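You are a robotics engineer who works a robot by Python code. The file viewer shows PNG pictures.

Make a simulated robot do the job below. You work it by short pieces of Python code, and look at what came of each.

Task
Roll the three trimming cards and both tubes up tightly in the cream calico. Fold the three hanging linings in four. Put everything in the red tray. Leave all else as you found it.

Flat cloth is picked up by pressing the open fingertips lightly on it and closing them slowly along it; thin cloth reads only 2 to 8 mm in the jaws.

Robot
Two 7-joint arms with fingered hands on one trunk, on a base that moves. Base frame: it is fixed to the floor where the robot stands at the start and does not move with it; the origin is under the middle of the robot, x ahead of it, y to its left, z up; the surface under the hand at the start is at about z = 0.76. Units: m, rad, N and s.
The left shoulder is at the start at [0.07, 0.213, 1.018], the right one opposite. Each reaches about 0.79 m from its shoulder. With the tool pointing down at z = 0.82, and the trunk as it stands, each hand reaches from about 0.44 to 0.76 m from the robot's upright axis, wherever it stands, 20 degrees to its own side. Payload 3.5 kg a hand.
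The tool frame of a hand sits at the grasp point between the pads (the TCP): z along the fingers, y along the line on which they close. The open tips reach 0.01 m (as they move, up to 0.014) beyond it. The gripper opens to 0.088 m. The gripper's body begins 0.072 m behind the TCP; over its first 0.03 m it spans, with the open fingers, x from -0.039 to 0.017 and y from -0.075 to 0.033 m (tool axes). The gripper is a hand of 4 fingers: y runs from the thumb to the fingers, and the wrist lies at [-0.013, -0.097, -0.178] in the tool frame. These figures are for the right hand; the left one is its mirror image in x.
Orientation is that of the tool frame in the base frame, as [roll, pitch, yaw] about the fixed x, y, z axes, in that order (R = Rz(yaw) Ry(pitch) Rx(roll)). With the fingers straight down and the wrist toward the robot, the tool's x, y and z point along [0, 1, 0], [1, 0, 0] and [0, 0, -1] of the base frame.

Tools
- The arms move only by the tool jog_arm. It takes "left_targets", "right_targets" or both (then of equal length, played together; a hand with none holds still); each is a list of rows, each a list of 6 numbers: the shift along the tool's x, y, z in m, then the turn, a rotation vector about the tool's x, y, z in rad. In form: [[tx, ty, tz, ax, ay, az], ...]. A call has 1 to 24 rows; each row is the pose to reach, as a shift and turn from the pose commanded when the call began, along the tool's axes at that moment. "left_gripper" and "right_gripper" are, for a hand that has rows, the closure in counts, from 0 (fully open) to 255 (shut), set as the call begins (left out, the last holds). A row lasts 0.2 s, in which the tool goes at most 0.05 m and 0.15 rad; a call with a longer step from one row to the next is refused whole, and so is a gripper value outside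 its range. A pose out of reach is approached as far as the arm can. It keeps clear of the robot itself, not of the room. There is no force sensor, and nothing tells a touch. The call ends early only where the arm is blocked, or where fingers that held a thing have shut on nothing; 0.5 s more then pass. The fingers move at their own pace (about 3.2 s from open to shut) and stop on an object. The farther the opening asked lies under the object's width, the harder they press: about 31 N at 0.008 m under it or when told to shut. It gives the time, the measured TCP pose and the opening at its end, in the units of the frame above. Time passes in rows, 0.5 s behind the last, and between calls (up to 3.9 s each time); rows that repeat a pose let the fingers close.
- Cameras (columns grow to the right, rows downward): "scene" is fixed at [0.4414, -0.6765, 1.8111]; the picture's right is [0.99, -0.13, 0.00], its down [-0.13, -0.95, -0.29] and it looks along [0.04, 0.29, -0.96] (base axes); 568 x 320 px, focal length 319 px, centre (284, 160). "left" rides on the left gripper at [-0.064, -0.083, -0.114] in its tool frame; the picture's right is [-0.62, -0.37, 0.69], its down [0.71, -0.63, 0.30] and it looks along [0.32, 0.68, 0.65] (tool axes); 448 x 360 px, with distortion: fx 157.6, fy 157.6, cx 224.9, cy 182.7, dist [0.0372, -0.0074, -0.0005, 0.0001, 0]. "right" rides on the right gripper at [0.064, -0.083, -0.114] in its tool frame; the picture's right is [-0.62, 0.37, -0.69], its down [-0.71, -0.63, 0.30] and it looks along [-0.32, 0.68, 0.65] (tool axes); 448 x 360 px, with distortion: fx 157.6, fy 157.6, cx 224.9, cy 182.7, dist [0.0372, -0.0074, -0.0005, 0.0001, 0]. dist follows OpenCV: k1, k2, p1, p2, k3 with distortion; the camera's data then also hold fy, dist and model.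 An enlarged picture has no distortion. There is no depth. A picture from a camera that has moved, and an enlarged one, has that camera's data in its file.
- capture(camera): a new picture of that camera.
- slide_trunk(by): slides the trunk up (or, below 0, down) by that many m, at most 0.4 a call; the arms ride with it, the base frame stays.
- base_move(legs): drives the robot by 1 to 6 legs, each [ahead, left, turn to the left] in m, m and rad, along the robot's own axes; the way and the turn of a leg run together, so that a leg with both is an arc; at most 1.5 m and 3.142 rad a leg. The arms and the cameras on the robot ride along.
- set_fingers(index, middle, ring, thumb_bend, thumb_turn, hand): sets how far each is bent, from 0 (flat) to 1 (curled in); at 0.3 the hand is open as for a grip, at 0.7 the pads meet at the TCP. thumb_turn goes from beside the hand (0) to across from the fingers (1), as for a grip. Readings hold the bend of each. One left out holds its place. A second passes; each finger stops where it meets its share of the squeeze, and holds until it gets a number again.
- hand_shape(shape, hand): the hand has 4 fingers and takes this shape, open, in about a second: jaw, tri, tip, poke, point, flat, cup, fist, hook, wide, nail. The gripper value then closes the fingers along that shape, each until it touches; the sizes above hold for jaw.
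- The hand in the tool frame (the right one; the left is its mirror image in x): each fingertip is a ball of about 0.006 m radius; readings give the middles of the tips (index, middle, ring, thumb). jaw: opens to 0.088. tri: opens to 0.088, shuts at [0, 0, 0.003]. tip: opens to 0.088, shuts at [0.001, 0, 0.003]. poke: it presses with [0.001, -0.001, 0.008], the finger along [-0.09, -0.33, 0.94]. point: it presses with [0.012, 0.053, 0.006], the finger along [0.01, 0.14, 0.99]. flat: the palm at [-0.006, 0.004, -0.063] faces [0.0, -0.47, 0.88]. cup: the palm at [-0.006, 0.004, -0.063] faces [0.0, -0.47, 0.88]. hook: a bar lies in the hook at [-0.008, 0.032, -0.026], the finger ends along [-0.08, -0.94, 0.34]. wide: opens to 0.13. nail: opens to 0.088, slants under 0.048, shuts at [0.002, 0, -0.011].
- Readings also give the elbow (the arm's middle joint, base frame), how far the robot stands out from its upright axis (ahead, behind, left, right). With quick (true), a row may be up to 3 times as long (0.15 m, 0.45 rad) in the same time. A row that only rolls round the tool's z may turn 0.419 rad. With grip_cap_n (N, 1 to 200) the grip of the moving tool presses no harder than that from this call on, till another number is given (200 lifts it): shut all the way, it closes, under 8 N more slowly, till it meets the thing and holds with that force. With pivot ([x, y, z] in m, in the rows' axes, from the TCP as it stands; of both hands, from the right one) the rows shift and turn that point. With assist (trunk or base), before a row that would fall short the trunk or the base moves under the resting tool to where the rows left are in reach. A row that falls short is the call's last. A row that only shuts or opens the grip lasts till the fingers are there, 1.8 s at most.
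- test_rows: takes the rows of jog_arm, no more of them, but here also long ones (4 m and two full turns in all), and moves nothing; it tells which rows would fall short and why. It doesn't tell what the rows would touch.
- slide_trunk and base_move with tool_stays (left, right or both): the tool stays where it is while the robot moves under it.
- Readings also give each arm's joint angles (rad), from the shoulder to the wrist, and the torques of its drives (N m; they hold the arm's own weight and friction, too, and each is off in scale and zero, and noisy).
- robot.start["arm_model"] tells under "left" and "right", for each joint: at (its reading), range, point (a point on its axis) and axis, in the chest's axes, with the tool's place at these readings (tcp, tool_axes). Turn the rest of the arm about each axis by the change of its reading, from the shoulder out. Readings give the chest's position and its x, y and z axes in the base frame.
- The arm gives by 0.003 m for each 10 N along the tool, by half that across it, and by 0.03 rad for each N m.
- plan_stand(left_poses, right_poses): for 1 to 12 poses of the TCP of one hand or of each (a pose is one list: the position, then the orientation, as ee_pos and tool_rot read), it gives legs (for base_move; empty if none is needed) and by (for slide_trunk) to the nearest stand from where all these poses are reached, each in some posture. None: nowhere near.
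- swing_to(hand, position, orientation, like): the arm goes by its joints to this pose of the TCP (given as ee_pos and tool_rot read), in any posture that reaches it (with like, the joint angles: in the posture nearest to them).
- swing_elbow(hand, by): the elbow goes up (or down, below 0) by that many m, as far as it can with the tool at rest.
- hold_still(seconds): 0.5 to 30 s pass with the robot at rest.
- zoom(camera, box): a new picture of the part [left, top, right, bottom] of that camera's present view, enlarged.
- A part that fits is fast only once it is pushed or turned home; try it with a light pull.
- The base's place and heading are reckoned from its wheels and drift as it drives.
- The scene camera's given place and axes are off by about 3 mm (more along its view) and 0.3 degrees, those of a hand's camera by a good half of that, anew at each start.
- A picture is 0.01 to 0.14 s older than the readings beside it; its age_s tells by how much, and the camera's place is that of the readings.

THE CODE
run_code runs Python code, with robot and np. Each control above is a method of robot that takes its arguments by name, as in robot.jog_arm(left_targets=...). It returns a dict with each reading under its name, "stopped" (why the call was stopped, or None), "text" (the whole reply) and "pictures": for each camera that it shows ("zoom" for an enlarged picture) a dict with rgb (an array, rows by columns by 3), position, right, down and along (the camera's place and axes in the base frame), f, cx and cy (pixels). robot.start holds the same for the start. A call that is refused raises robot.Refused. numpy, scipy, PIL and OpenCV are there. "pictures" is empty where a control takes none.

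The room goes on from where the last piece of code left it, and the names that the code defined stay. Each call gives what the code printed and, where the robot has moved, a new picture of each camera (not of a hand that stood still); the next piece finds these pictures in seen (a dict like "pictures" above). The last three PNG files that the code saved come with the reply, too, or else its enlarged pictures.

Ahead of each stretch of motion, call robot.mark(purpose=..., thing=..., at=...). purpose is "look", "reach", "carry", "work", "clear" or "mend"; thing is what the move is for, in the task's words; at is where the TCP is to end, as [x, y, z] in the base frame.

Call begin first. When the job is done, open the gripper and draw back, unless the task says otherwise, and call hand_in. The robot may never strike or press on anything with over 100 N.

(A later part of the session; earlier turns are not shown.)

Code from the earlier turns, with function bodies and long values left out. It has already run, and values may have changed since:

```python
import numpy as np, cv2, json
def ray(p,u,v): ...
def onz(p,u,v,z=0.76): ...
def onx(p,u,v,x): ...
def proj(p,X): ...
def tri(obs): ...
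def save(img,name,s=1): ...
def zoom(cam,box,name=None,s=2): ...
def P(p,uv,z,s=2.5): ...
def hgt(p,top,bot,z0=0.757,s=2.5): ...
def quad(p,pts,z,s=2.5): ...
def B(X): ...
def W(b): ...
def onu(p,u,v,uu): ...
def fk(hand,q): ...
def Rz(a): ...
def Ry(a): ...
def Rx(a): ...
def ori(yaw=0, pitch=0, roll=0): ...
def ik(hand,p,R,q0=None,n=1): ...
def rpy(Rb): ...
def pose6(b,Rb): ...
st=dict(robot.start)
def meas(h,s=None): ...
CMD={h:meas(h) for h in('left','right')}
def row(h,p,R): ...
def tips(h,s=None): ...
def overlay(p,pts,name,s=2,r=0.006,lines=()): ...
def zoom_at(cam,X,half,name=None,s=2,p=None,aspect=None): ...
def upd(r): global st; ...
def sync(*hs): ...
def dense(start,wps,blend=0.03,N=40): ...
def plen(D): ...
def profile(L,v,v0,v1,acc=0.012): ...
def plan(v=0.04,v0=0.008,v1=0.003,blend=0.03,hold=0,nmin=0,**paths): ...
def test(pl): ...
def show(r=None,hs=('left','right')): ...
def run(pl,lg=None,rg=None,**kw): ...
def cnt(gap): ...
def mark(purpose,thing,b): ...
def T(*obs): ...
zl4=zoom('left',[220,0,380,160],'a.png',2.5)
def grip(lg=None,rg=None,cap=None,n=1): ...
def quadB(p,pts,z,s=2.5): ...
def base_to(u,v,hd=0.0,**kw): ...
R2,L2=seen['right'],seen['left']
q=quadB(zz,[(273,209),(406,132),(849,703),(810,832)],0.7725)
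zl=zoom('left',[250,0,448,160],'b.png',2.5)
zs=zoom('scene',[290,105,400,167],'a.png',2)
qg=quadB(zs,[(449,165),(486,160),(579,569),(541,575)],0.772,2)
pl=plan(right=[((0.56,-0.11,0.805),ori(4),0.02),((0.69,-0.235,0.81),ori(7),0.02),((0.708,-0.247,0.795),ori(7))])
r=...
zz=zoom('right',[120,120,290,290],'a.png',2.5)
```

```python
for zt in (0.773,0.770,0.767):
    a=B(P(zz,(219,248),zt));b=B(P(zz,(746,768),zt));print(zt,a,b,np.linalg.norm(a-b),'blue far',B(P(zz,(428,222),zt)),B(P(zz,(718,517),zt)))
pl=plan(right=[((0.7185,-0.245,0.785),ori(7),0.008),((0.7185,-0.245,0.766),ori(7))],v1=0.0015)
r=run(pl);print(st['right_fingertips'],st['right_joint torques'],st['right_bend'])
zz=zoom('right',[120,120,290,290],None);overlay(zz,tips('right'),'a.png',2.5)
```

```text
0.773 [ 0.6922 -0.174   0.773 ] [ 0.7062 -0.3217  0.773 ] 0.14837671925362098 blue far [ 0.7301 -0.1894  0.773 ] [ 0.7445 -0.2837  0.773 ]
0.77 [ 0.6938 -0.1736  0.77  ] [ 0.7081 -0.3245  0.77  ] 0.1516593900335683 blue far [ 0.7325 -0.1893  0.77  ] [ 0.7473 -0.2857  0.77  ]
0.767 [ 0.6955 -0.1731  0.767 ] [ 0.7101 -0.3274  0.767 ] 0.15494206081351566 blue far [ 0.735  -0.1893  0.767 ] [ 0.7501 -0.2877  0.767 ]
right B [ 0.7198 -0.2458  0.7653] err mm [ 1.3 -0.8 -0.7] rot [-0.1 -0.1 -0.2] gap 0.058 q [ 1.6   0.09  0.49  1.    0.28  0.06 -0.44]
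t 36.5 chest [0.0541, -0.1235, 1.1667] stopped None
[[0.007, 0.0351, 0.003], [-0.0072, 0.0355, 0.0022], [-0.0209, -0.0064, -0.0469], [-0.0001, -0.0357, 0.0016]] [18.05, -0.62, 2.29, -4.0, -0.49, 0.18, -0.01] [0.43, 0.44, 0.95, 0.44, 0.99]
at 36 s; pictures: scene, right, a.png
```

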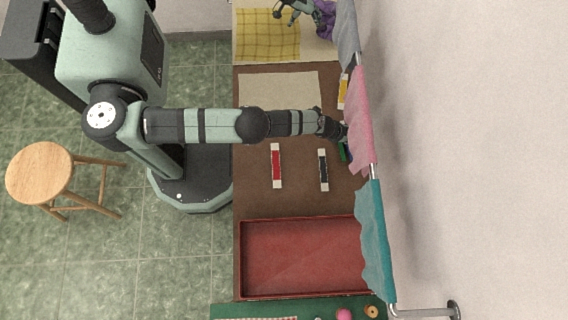

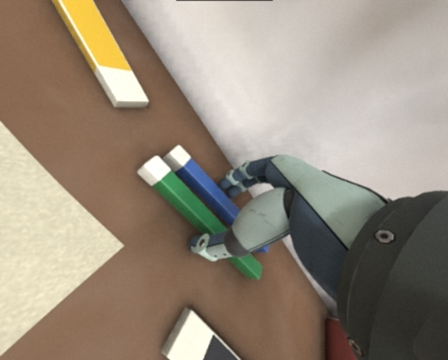

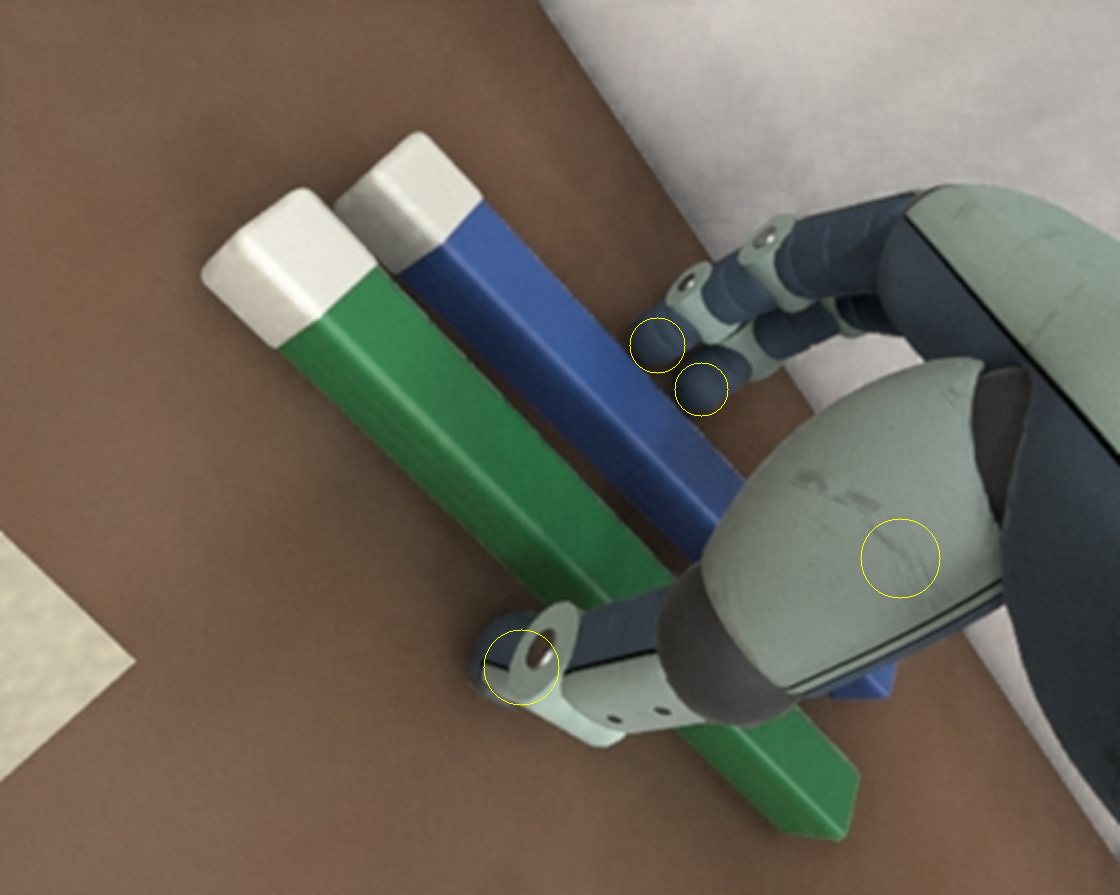

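```python
for zt in (0.773,0.770,0.767):
    a=B(P(zz,(237,229),zt));b=B(P(zz,(843,838),zt));print(zt,a,b,np.linalg.norm(a-b))
def touch(hs,step=0.0015,maxn=4,thr=1.5):
    base={h:np.array(st[h+'_joint torques']) for h in hs};e0={h:(meas(h)[0]-CMD[h][0])[2] for h in hs};act=list(hs)
    for i in range(maxn):
        pl={h:[(CMD[h][0]-np.array([0,0,step]),CMD[h][1])] for h in act}
        r=upd(robot.jog_arm(**{h+'_targets':[row(h,*x) for x in pl[h]] for h in pl}))
        for h in list(act):
            CMD[h]=pl[h][-1];d=np.array(st[h+'_joint torques'])-base[h];e=(meas(h)[0]-CMD[h][0])[2]-e0[h]
            print(h,'z',meas(h)[0][2],'lag',round(e*1000,1),'dtau',d.round(1),st[h+'_fingertips'])
            if d[0]<-thr or e>0.0007: act.remove(h)
        if not act: break
    return r
r=touch(['right'],step=0.002,maxn=3)
```

```text
0.773 [ 0.6906 -0.1747  0.773 ] [ 0.7043 -0.3204  0.773 ] 0.14634356682492486
0.77 [ 0.6924 -0.1742  0.77  ] [ 0.7064 -0.324   0.77  ] 0.1504620536961704
0.767 [ 0.6941 -0.1738  0.767 ] [ 0.7085 -0.3277  0.767 ] 0.15458054056741596
right z 0.7649 lag 1.6 dtau [-1.6  0.2 -0.6  0.4  0.2 -0.1 -0. ] [[0.007, 0.0351, 0.003], [-0.0072, 0.0355, 0.0022], [-0.0209, -0.0064, -0.0469], [-0.0001, -0.0357, 0.0016]]
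at 37 s; pictures: scene
```

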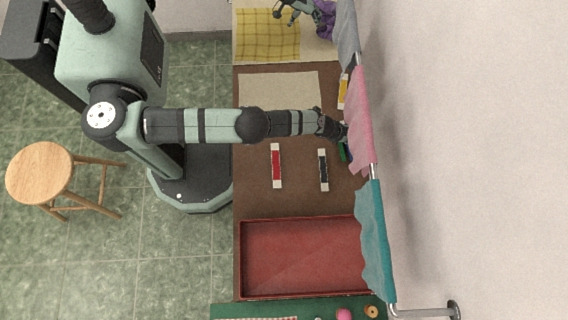

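```python
p,R=CMD['right'];pl={'right':[(p+np.array([0,0,0.002]),R)]*8}
r=run(pl,rg=255,grip_cap_n=10);print(st['right_fingertips'])
mark('carry','both tubes',(0.535,-0.083,0.769))
b=B(CMD['right'][0])
r=run(plan(v=0.008,right=[((b[0]-0.006,b[1],0.787),ori(7))]));print(st['right_fingertips'])
zz=zoom('right',[120,120,290,290],None);overlay(zz,tips('right'),'a.png',2.5)
```

```text
right B [ 0.7193 -0.2459  0.7654] err mm [ 0.8 -0.9 -0.6] rot [-0.1 -0.1 -0.2] gap 0.023 q [ 1.6   0.09  0.49  1.    0.28  0.06 -0.44]
t 39.0 chest [0.0538, -0.1234, 1.1667] stopped None
[[0.0069, 0.0164, 0.0037], [-0.0069, 0.0161, 0.0029], [-0.0213, -0.006, -0.0492], [-0.0003, -0.0204, 0.0019]]
right B [ 0.7134 -0.2452  0.7864] err mm [ 0.9 -0.2 -0.6] rot [-0.1 -0.1 -0.1] gap 0.0226 q [ 1.68  0.11  0.5   1.12  0.3   0.09 -0.42]
t 40.0 chest [0.0541, -0.1235, 1.1667] stopped None
[[0.0069, 0.0164, 0.0037], [-0.0069, 0.0161, 0.0029], [-0.0214, -0.0044, -0.0539], [0.001, -0.02, 0.0026]]
at 40 s; pictures: scene, right, a.png
```

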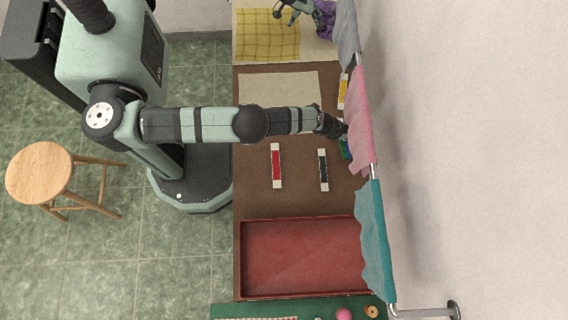

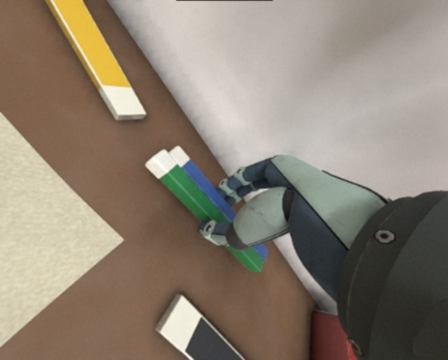

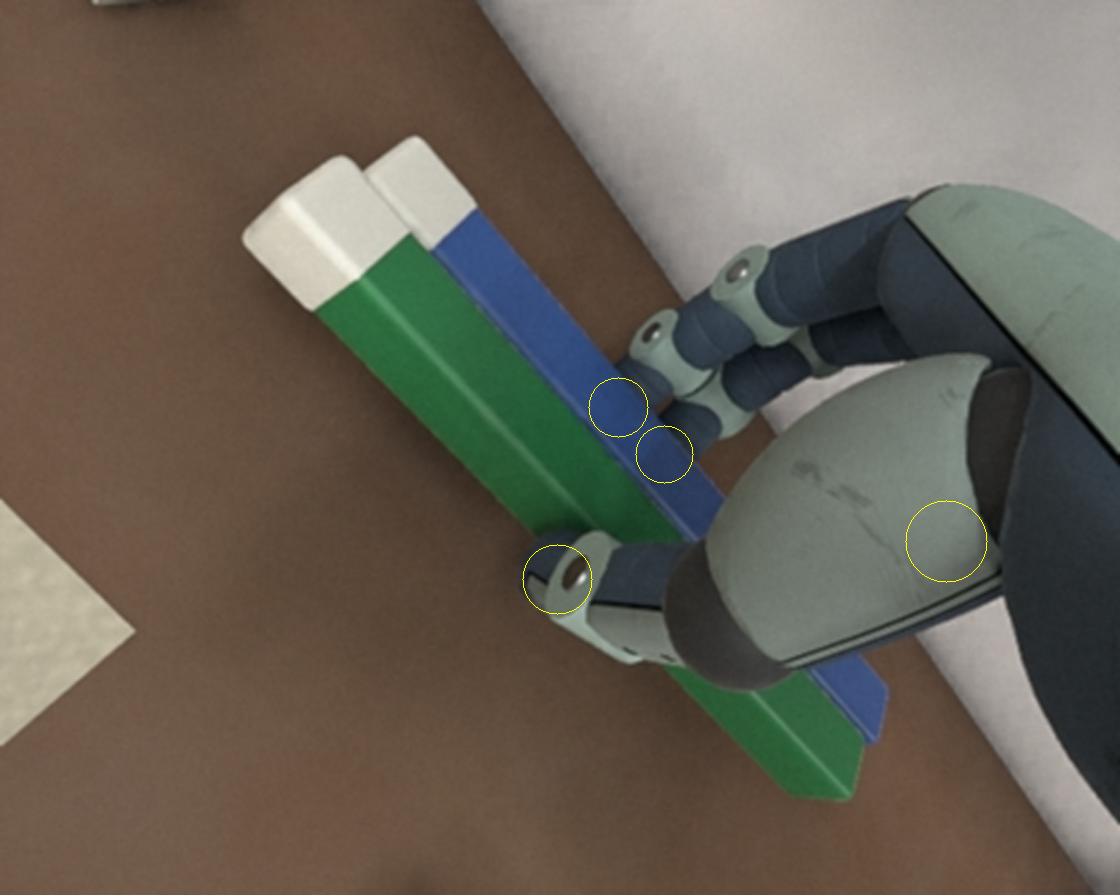

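```python
q=quadB(zz,[(290,195),(420,137),(888,692),(851,797)],0.7925);print(q)
a=B(P(zz,(420,137),0.7915));b_=B(P(zz,(888,692),0.7915));d=a-b_;yw=np.degrees(np.arctan2(-d[0],d[1]));print(yw,a,b_)
hy=7-(yw+q['yaw'])/2-0.5;print('hand yaw',hy)
off=q['c'][:2]-B(CMD['right'][0])[:2];print(off)
tp=np.array([0.536,-0.084])-off
pl=plan(v=0.035,right=[((tp[0]+0.01,tp[1]-0.01,0.79),ori(hy),0.02),((tp[0],tp[1],0.7685),ori(hy))]);r=test(pl)
if 'every row' in r['text']: r=run(pl)
print(st['right_fingertips'],st['right_joint torques'])
zz=zoom('right',[120,120,290,290],'a.png',2.5)
```

```text
{'c': array([ 0.7137, -0.248 ,  0.7925]), 'L': 0.1474, 'w': (0.0265, 0.0254), 'yaw': 4.3}
4.088230084678988 [ 0.7223 -0.1754  0.7915] [ 0.7329 -0.3236  0.7915]
hand yaw 2.3058849576605063
[ 0.0012 -0.003 ]
11 rows: every row is in reach
right B [ 0.5353 -0.0815  0.7686] err mm [ 0.5 -0.5  0.1] rot [ 0.1  0.  -0. ] gap 0.0213 q [ 1.68 -0.21  0.78  1.57  0.87  0.54  0.2 ]
t 44.7 chest [0.0538, -0.1226, 1.1672] stopped None
[[0.0069, 0.0164, 0.0037], [-0.0069, 0.0161, 0.0029], [-0.0214, -0.0036, -0.0561], [0.0008, -0.0199, 0.0033]] [14.17, 0.28, 3.77, -1.53, 0.09, 0.34, 0.01]
at 45 s; pictures: scene, right, a.png
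```

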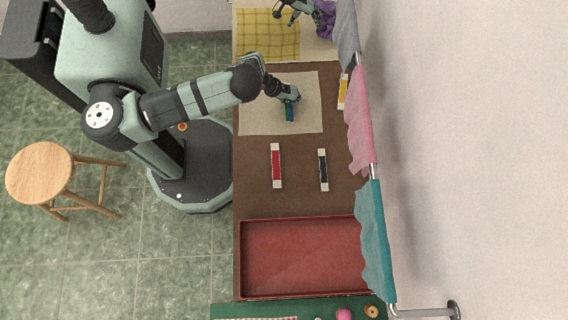

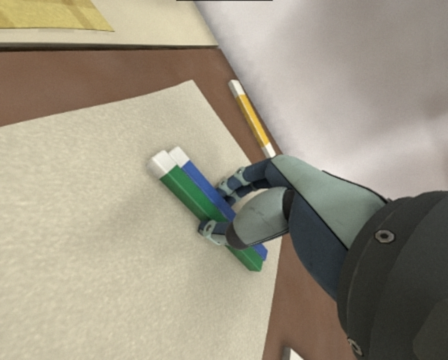

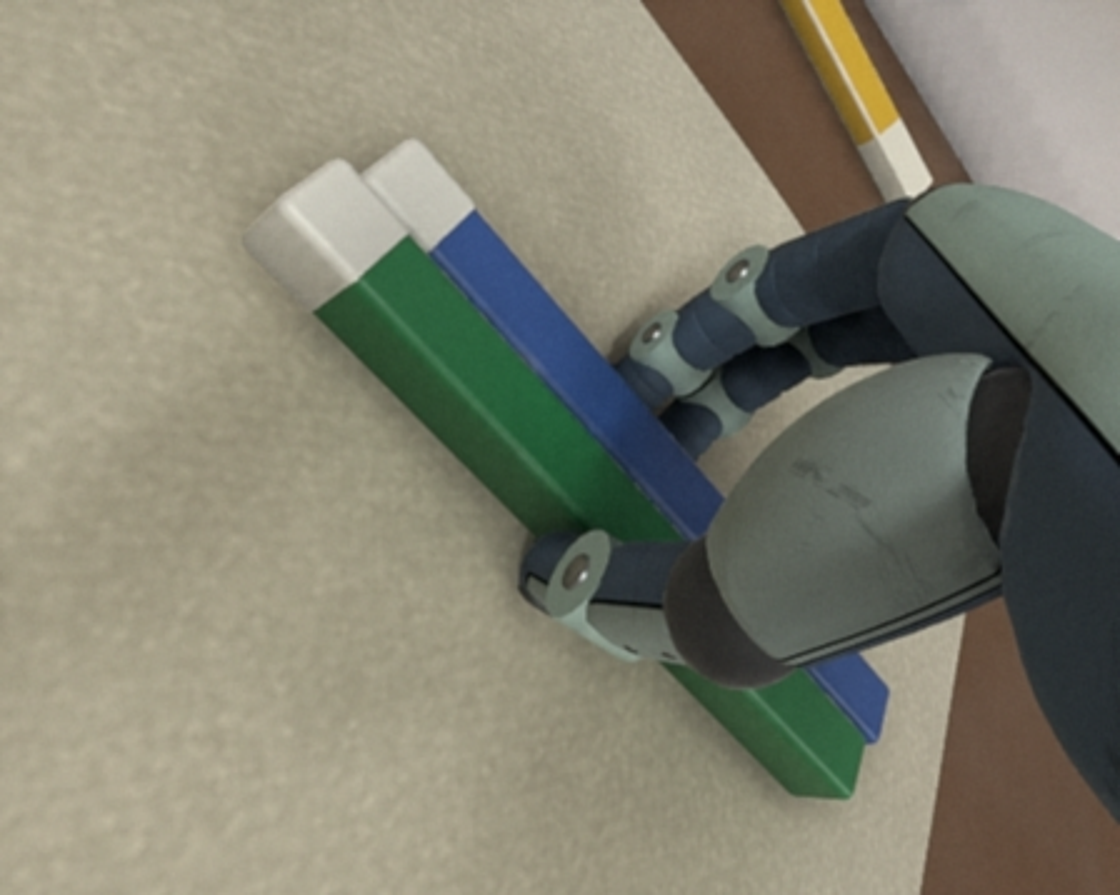

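```python
r=touch(['right'],step=0.002,maxn=3,thr=1.2)
zz=zoom('right',[120,120,290,290],'a.png',2.5)
```

```text
right z 0.7683 lag 1.7 dtau [-1.7  0.1 -0.9  0.  -0.2 -0.4 -0.1] [[0.0069, 0.0164, 0.0037], [-0.0069, 0.0161, 0.0029], [-0.0214, -0.0036, -0.0561], [0.0008, -0.0199, 0.0033]]
at 45 s; pictures: scene, a.png
```

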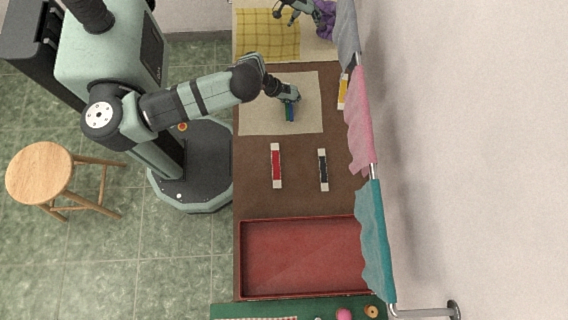

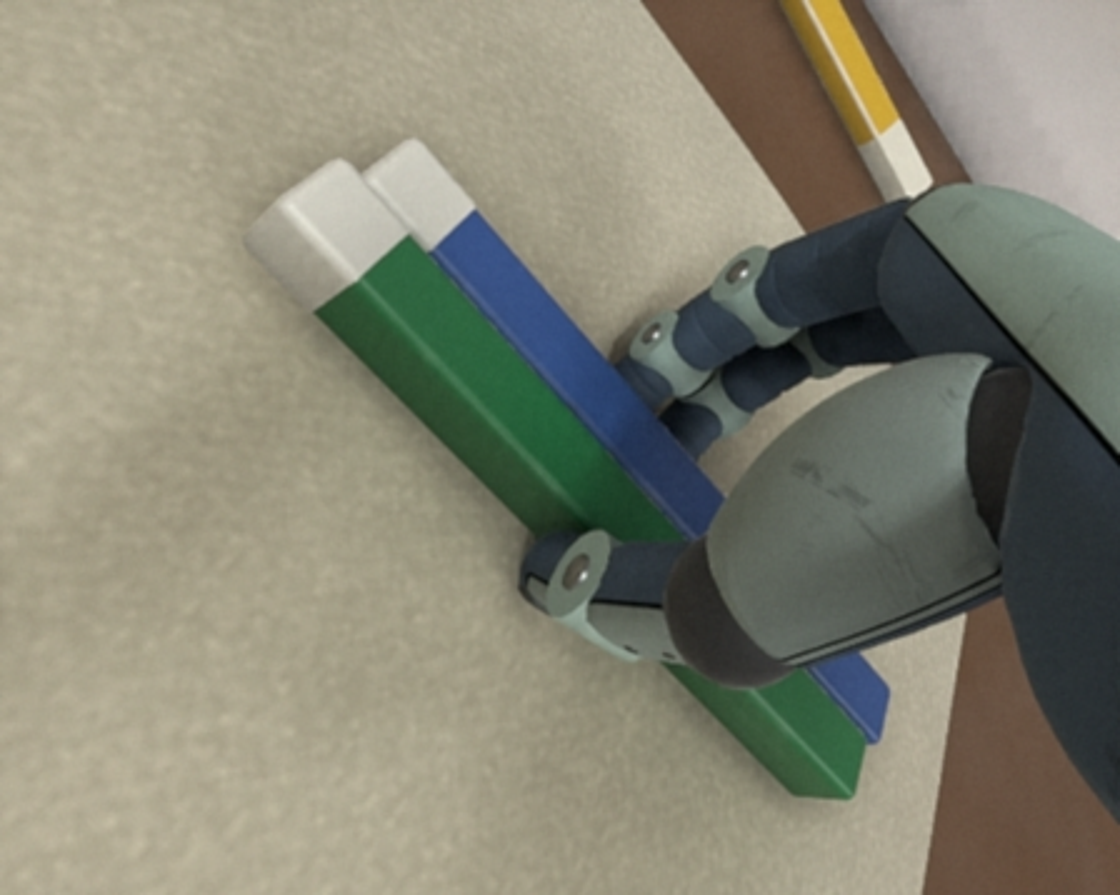

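```python
r=touch(['right'],step=0.002,maxn=1,thr=1.2)
print(st['right_joint torques'])
zz=zoom('right',[120,120,290,290],'a.png',2.5)
```

```text
right z 0.7682 lag 1.9 dtau [-1.6 -0.2 -0.6  0.3 -0.  -0.2 -0. ] [[0.0069, 0.0164, 0.0037], [-0.0069, 0.0161, 0.0029], [-0.0214, -0.0036, -0.0561], [0.0003, -0.0198, 0.0032]]
[10.8, 0.15, 2.21, -1.15, -0.11, -0.24, -0.08]
at 46 s; pictures: scene, a.png
```

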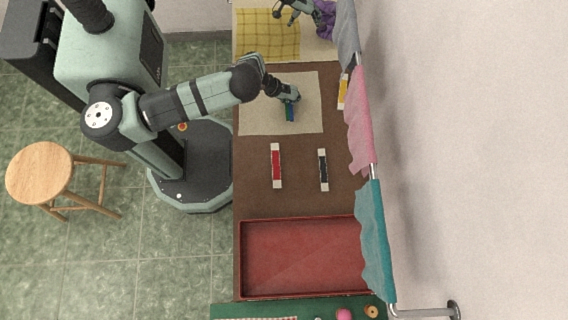

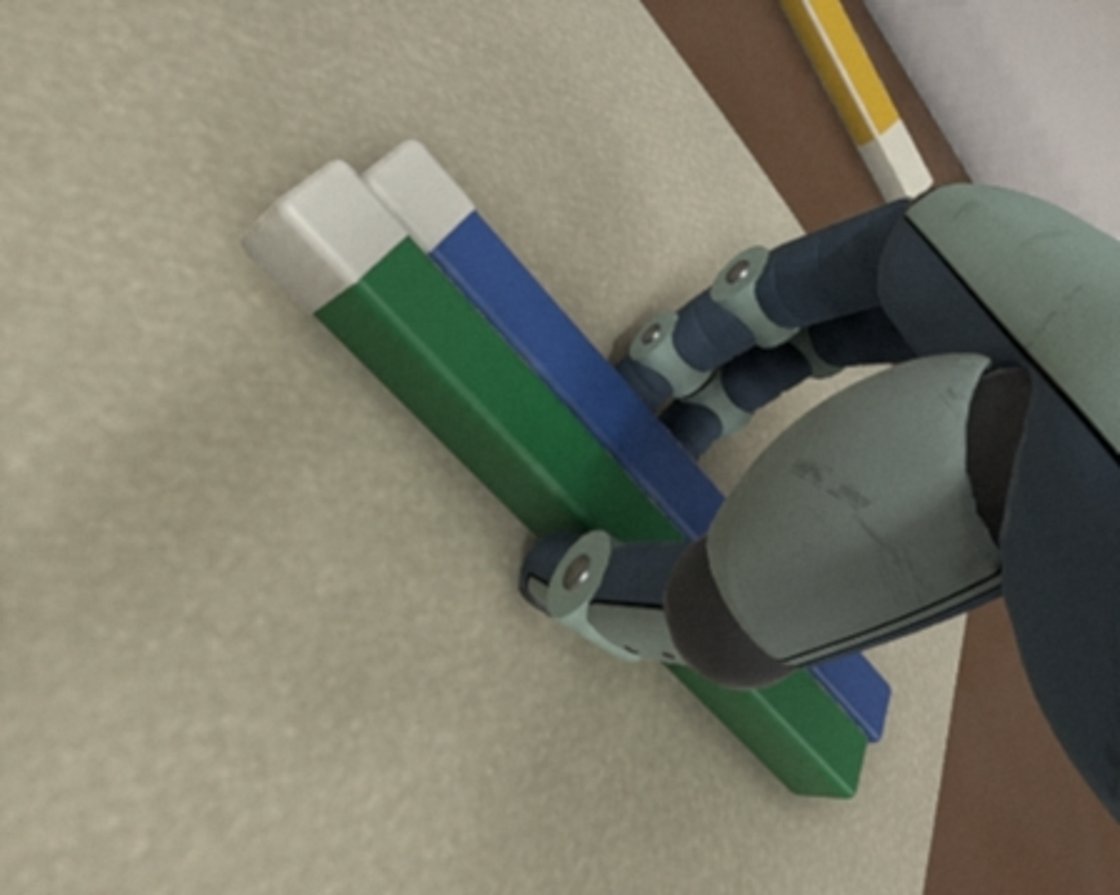

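```python
mark('clear','both tubes',(0.535,-0.081,0.80))
p,R=CMD['right'];b=B(p)
r=run({'right':[(p+np.array([0,0,0.006]),R)]*4},rg=cnt(0.044))
mark('reach','red trimming card',(0.481,-0.320,0.767))
pl=plan(right=[((b[0],b[1],0.80),ori(2.3),0.015),((0.485,-0.30,0.805),ori(1),0.02),((0.480,-0.319,0.787),ori(1))]);r=test(pl)
if 'every row' in r['text']: r=run(pl)
print(st['right_fingertips'],st['right_joint torques'])
zz=zoom('right',[110,110,300,300],'a.png',2.5)
zs=zoom('scene',[235,60,375,139],'b.png',2)
```

```text
right B [ 0.5357 -0.0817  0.7706] err mm [ 1.  -0.8  0.1] rot [0.1 0.  0.1] gap 0.0439 q [ 1.68 -0.21  0.78  1.58  0.88  0.54  0.2 ]
t 47.0 chest [0.0539, -0.1228, 1.1671] stopped None
11 rows: every row is in reach
right B [ 0.4803 -0.3194  0.7863] err mm [ 0.3 -0.4 -0.7] rot [-0.2 -0.2  0.3] gap 0.0439 q [ 1.9   0.5   0.36  2.19  0.29  0.88 -0.37]
t 50.0 chest [0.0536, -0.124, 1.1667] stopped None
[[0.007, 0.0283, 0.0036], [-0.0064, 0.0282, 0.0026], [-0.0207, -0.0053, -0.0461], [-0.0006, -0.0291, 0.0036]] [12.25, -1.93, 2.89, 0.07, -0.24, 0.38, 0.07]
at 50 s; pictures: scene, right, a.png, b.png
```

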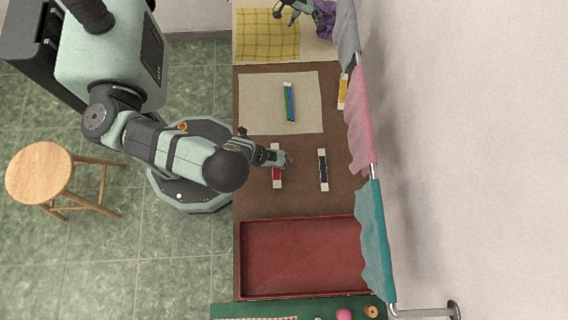

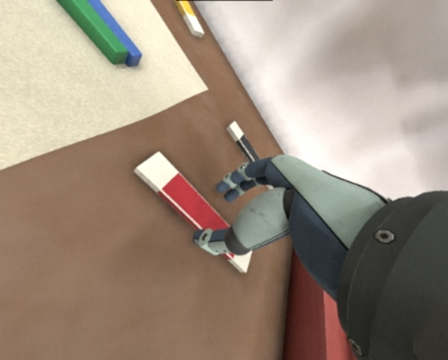

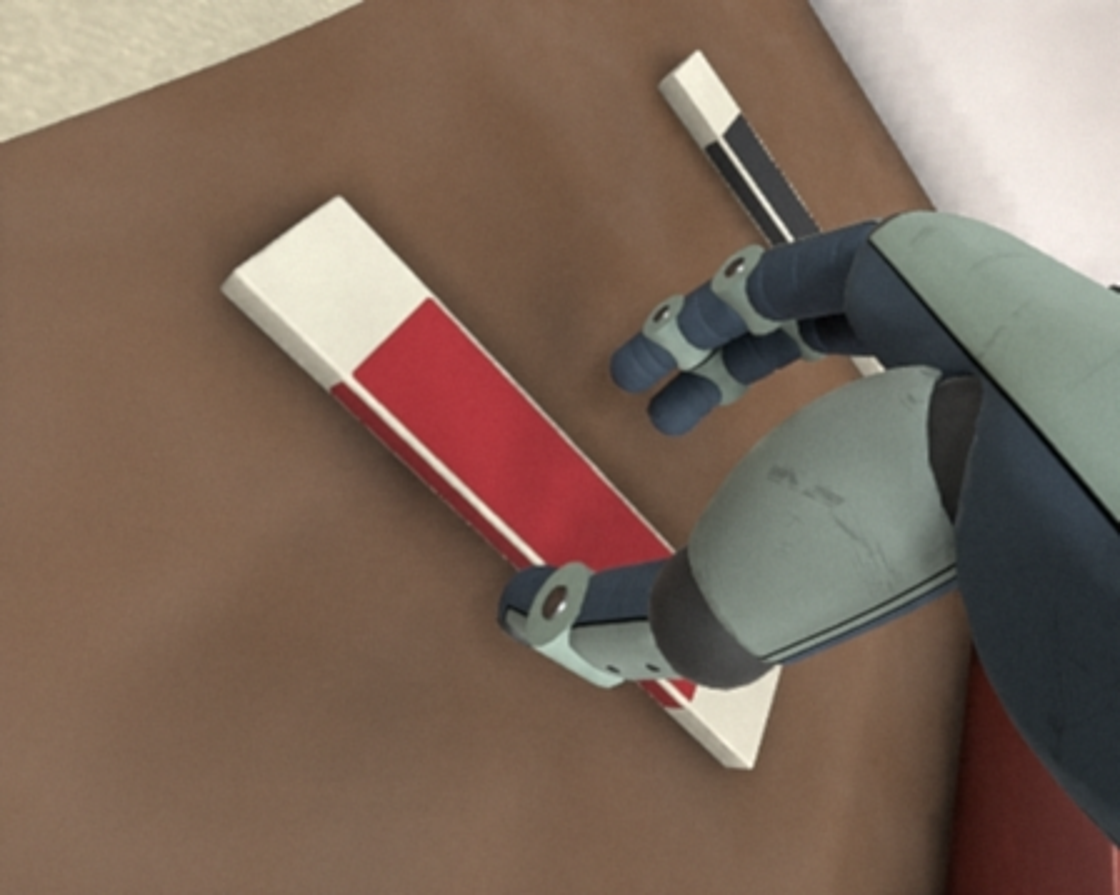

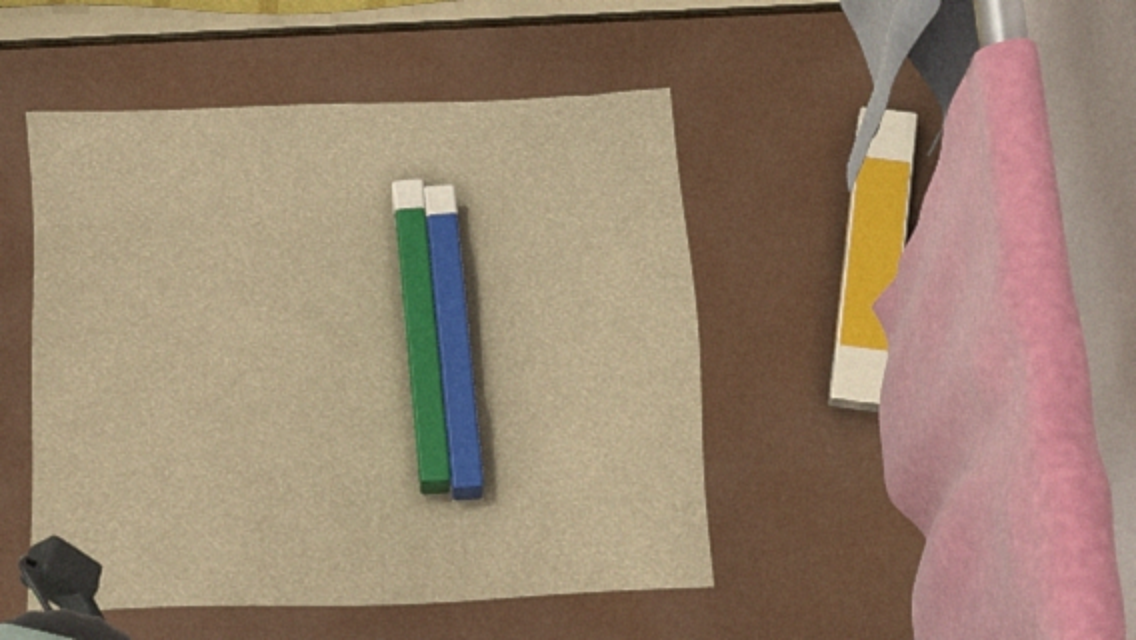

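```python
print('tubes S',quadB(zs,[(391,181),(454,185),(482,486),(420,481)],0.771,2))
print('calico S',[B(P(zs,q,0.758,2)) for q in [(26,112),(669,88),(714,586),(28,610)]])
for zt in (0.764,0.767):
    a=B(P(zz,(236,269),zt));b_=B(P(zz,(752,767),zt));c=B(P(zz,(340,195),zt));d=a-b_
    print(zt,a,b_,c,np.linalg.norm(d),np.degrees(np.arctan2(-d[0],d[1])),'centre',(b_+c)/2)
print(hgt(zz,(236,269),(221,289),0.757))
```

```text
tubes S {'c': array([ 0.5404, -0.0934,  0.771 ]), 'L': 0.1492, 'w': (0.0287, 0.0272), 'yaw': 1.9}
calico S [array([0.3563, 0.0348, 0.758 ]), array([0.6557, 0.0334, 0.758 ]), array([ 0.6559, -0.2164,  0.758 ]), array([ 0.3559, -0.2135,  0.758 ])]
0.764 [ 0.4686 -0.2424  0.764 ] [ 0.4693 -0.4055  0.764 ] [ 0.4966 -0.2425  0.764 ] 0.16309427053146835 0.2638144960653253 centre [ 0.483 -0.324  0.764]
0.767 [ 0.467  -0.2427  0.767 ] [ 0.4677 -0.4022  0.767 ] [ 0.4944 -0.2428  0.767 ] 0.15950188571799992 0.2638144960653179 centre [ 0.481  -0.3225  0.767 ]
0.00932251431337705
at 50 s; pictures: none, as the robot has not moved
```

```python
def descend(h,b,R,zmin_extra=2):
    t0=None
    r=run(plan(v1=0.0015,**{h:[((b[0],b[1],b[2]+0.012),R,0.005),(b,R)]}))
    return r
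r=descend('right',(0.4812,-0.322,0.7672),ori(1.0));print(st['right_joint torques'])
lag=(meas('right')[0]-CMD['right'][0])[2]
if lag<0: r=touch(['right'],step=0.0015,maxn=3,thr=1.0)
```

```text
right B [ 0.4818 -0.3218  0.7681] err mm [0.6 0.2 0.9] rot [-0.2  0.   0.2] gap 0.044 q [ 1.84  0.5   0.35  2.13  0.23  0.88 -0.42]
t 51.2 chest [0.0532, -0.124, 1.1668] stopped None
[12.21, -1.83, 2.54, 0.28, -0.2, 0.03, 0.03]
at 51 s; pictures: scene, right
```

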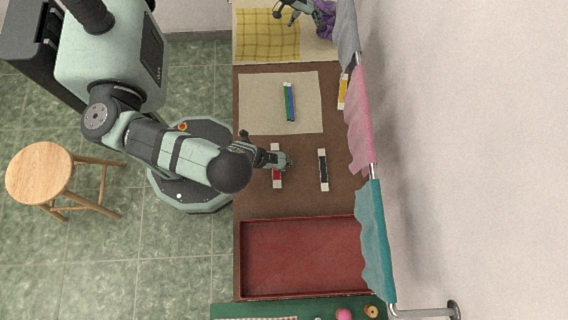

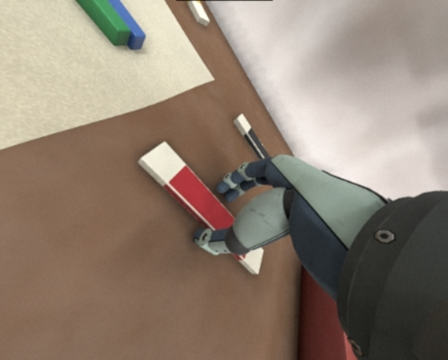

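```python
p,R=CMD['right'];b=B(p)
r=run({'right':[(p-np.array([0,0,0.0008]),R)]*6},rg=255,grip_cap_n=10);print(st['right_fingertips'],st['right_joint torques'])
mark('carry','red trimming card',(0.537,-0.083,0.782))
r=run(plan(v=0.008,v0=0.004,right=[((b[0],b[1],0.790),ori(1))]));print(st['right_fingertips'])
zz=zoom('right',[110,110,300,300],'a.png',2.5)
```

```text
right B [ 0.482  -0.3213  0.7682] err mm [0.8 0.7 1.8] rot [ 0.1 -0.1  0.1] gap 0.0219 q [ 1.84  0.5   0.35  2.13  0.22  0.88 -0.43]
t 53.7 chest [0.0533, -0.1238, 1.1667] stopped None
[[0.0078, 0.0168, 0.003], [-0.0087, 0.017, 0.0032], [-0.0208, -0.0052, -0.0538], [-0.0003, -0.0193, 0.0025]] [11.13, -1.15, 1.92, 0.78, -0.13, -0.11, -0.01]
right B [ 0.481  -0.3218  0.7897] err mm [-0.2  0.2 -0.3] rot [ 0.1 -0.   0.1] gap 0.0218 q [ 1.92  0.51  0.35  2.19  0.28  0.86 -0.38]
t 54.8 chest [0.0536, -0.1241, 1.1667] stopped None
[[0.0078, 0.0168, 0.003], [-0.0087, 0.017, 0.0032], [-0.022, -0.0035, -0.055], [0.0012, -0.0188, 0.0032]]
at 55 s; pictures: scene, right, a.png
```

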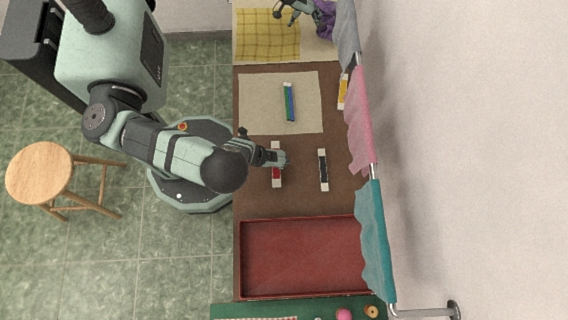

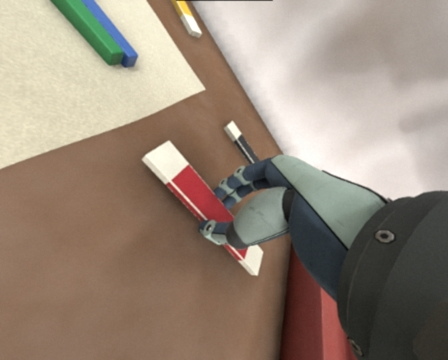

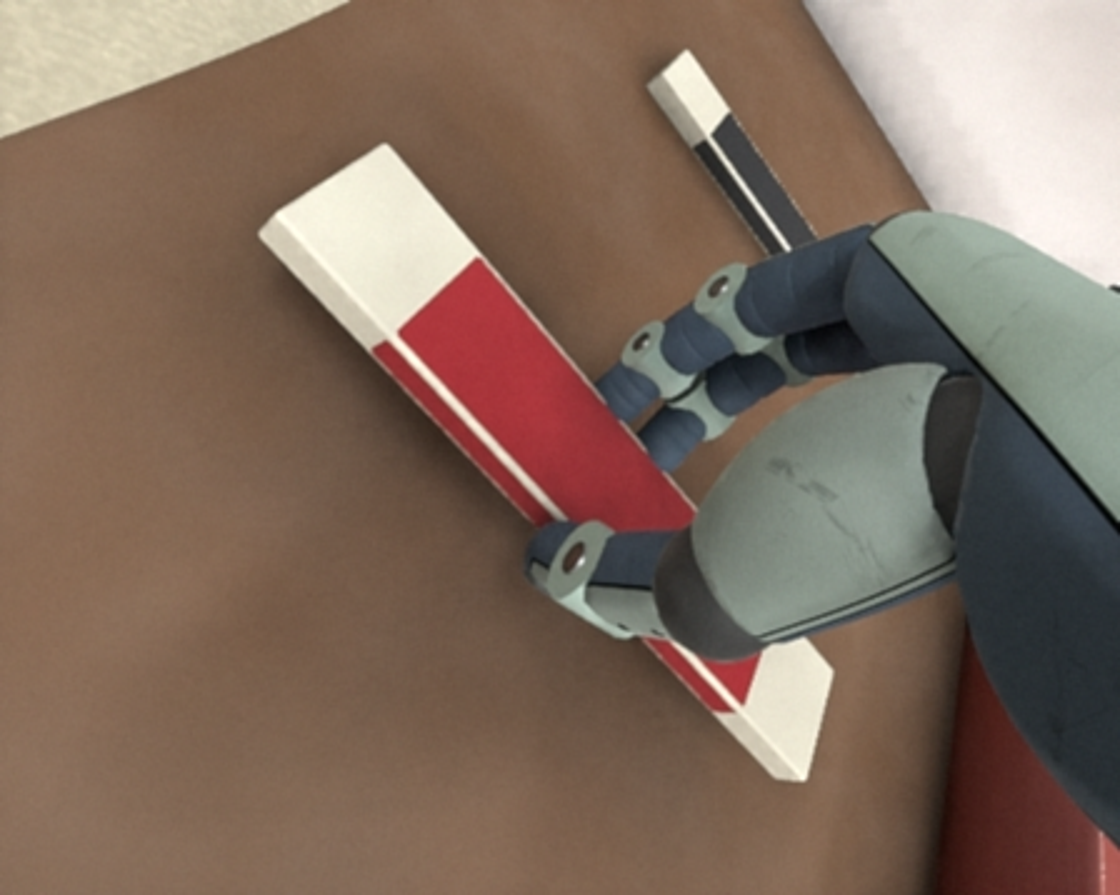

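```python
def fitlen(p,pts,L,s=2.5):
    zs_=np.linspace(0.74,0.86,241);Ls=[quadB(p,pts,z,s)['L'] for z in zs_]
    z=zs_[np.argmin(np.abs(np.array(Ls)-L))];return quadB(p,pts,z,s)
q=fitlen(zz,[(276,213),(387,142),(834,673),(805,780)],0.160);print(q)
off=q['c']-B(CMD['right'][0]);dy=q['yaw']-1.0;print(off,dy)
hy=1.3-dy
pl=plan(right=[((0.49,-0.29,0.805),ori(1),0.02),((0.5365-off[0],-0.10-off[1],0.805),ori(hy),0.015),((0.5365-off[0],-0.0845-off[1],0.793),ori(hy))]);r=test(pl)
if 'every row' in r['text']: r=run(pl)
zz=zoom('right',[110,110,300,300],'a.png',2.5)
```

```text
{'c': array([ 0.482 , -0.3234,  0.7875]), 'L': 0.1597, 'w': (0.0283, 0.027), 'yaw': -2.2}
[ 0.0008 -0.0014 -0.0025] -3.2
10 rows: every row is in reach
right B [ 0.536  -0.0842  0.7927] err mm [ 0.2 -1.2 -0.3] rot [-0.1 -0.1  0.3] gap 0.0213 q [ 1.74 -0.17  0.82  1.65  0.88  0.53  0.16]
t 58.0 chest [0.0539, -0.123, 1.1663] stopped None
at 58 s; pictures: scene, right, a.png
```

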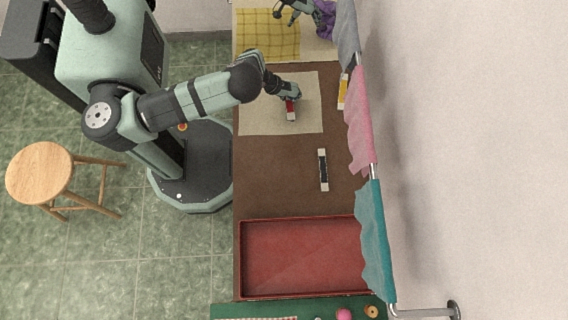

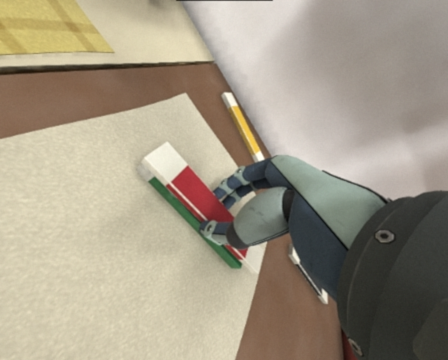

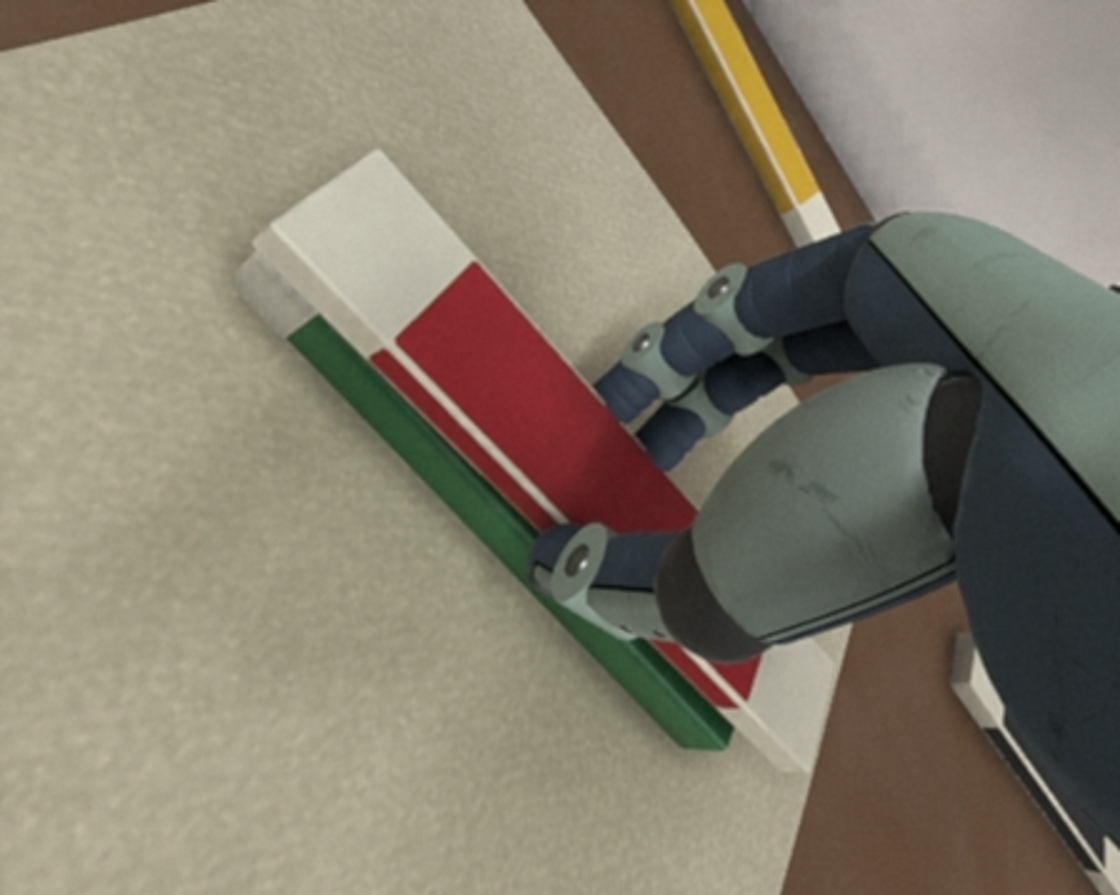

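```python
print('green bottom',B(P(zz,(288,337),0.759)),B(P(zz,(684,748),0.759)),'top right',B(P(zz,(724,749),0.772)))
print(fitlen(zz,[(272,224),(380,149),(836,660),(808,772)],0.160))
print(B(P(zz,(272,224),0.7905)),B(P(zz,(808,772),0.7905)))
```

```text
green bottom [ 0.5239 -0.0223  0.759 ] [ 0.5264 -0.1577  0.759 ] top right [ 0.5268 -0.1577  0.772 ]
{'c': array([ 0.5376, -0.0863,  0.79  ]), 'L': 0.1599, 'w': (0.0279, 0.0286), 'yaw': 3.4}
[ 0.5187 -0.0074  0.7905] [ 0.5277 -0.1661  0.7905]
at 58 s; pictures: none, as the robot has not moved
```

```python
b=B(CMD['right'][0]);hy2=hy-2.1
r=run(plan(v1=0.0015,right=[((b[0]+0.0013,b[1]+0.0015,0.7822),ori(hy2))]));print(st['right_joint torques'])
mark('clear','red trimming card',(b[0],b[1],0.805))
r=grip(rg=cnt(0.042))
mark('reach','black trimming card',(0.639,-0.344,0.767))
pl=plan(right=[((b[0]+0.001,b[1],0.812),ori(hy2),0.015),((0.63,-0.32,0.808),ori(0),0.02),((0.638,-0.343,0.785),ori(0))]);r=test(pl)
if 'every row' in r['text']: r=run(pl)
print(st['right_fingertips'],st['right_joint torques'])
zz=zoom('right',[110,110,300,300],'a.png',2.5)
zs=zoom('scene',[235,60,375,139],'b.png',2)
```

```text
right B [ 0.5378 -0.0826  0.7833] err mm [ 0.8 -1.   1.1] rot [-0.2 -0.1  0.3] gap 0.0214 q [ 1.71 -0.19  0.81  1.6   0.9   0.52  0.19]
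t 58.9 chest [0.0532, -0.1232, 1.1665] stopped None
[12.61, 0.02, 3.47, -1.49, -0.22, 0.02, -0.01]
right B [ 0.5374 -0.082   0.7816] err mm [ 0.3 -0.4 -0.6] rot [-0.2 -0.   0.3] gap 0.0411 q [ 1.71 -0.19  0.81  1.6   0.9   0.52  0.19]
t 60.3 chest [0.0538, -0.1226, 1.1663] stopped None
  tips [[0.008, 0.0273, 0.0028], [-0.0067, 0.0264, 0.0028], [-0.0211, -0.0064, -0.0469], [0.0004, -0.0283, 0.0023]] [0.51, 0.51, 0.96, 0.51, 1.0]
12 rows: every row is in reach
right B [ 0.6386 -0.3441  0.7851] err mm [ 0.6 -1.1  0.1] rot [-0.2  0.2 -0. ] gap 0.0417 q [ 1.82  0.43  0.45  1.57  0.28  0.36 -0.46]
t 63.6 chest [0.054, -0.1243, 1.1673] stopped None
[[0.008, 0.0273, 0.0028], [-0.0067, 0.0264, 0.0028], [-0.0211, -0.0064, -0.0469], [0.0004, -0.0283, 0.0023]] [16.24, -1.56, 3.31, -2.25, -0.36, 0.34, 0.05]
at 64 s; pictures: scene, right, a.png, b.png
```

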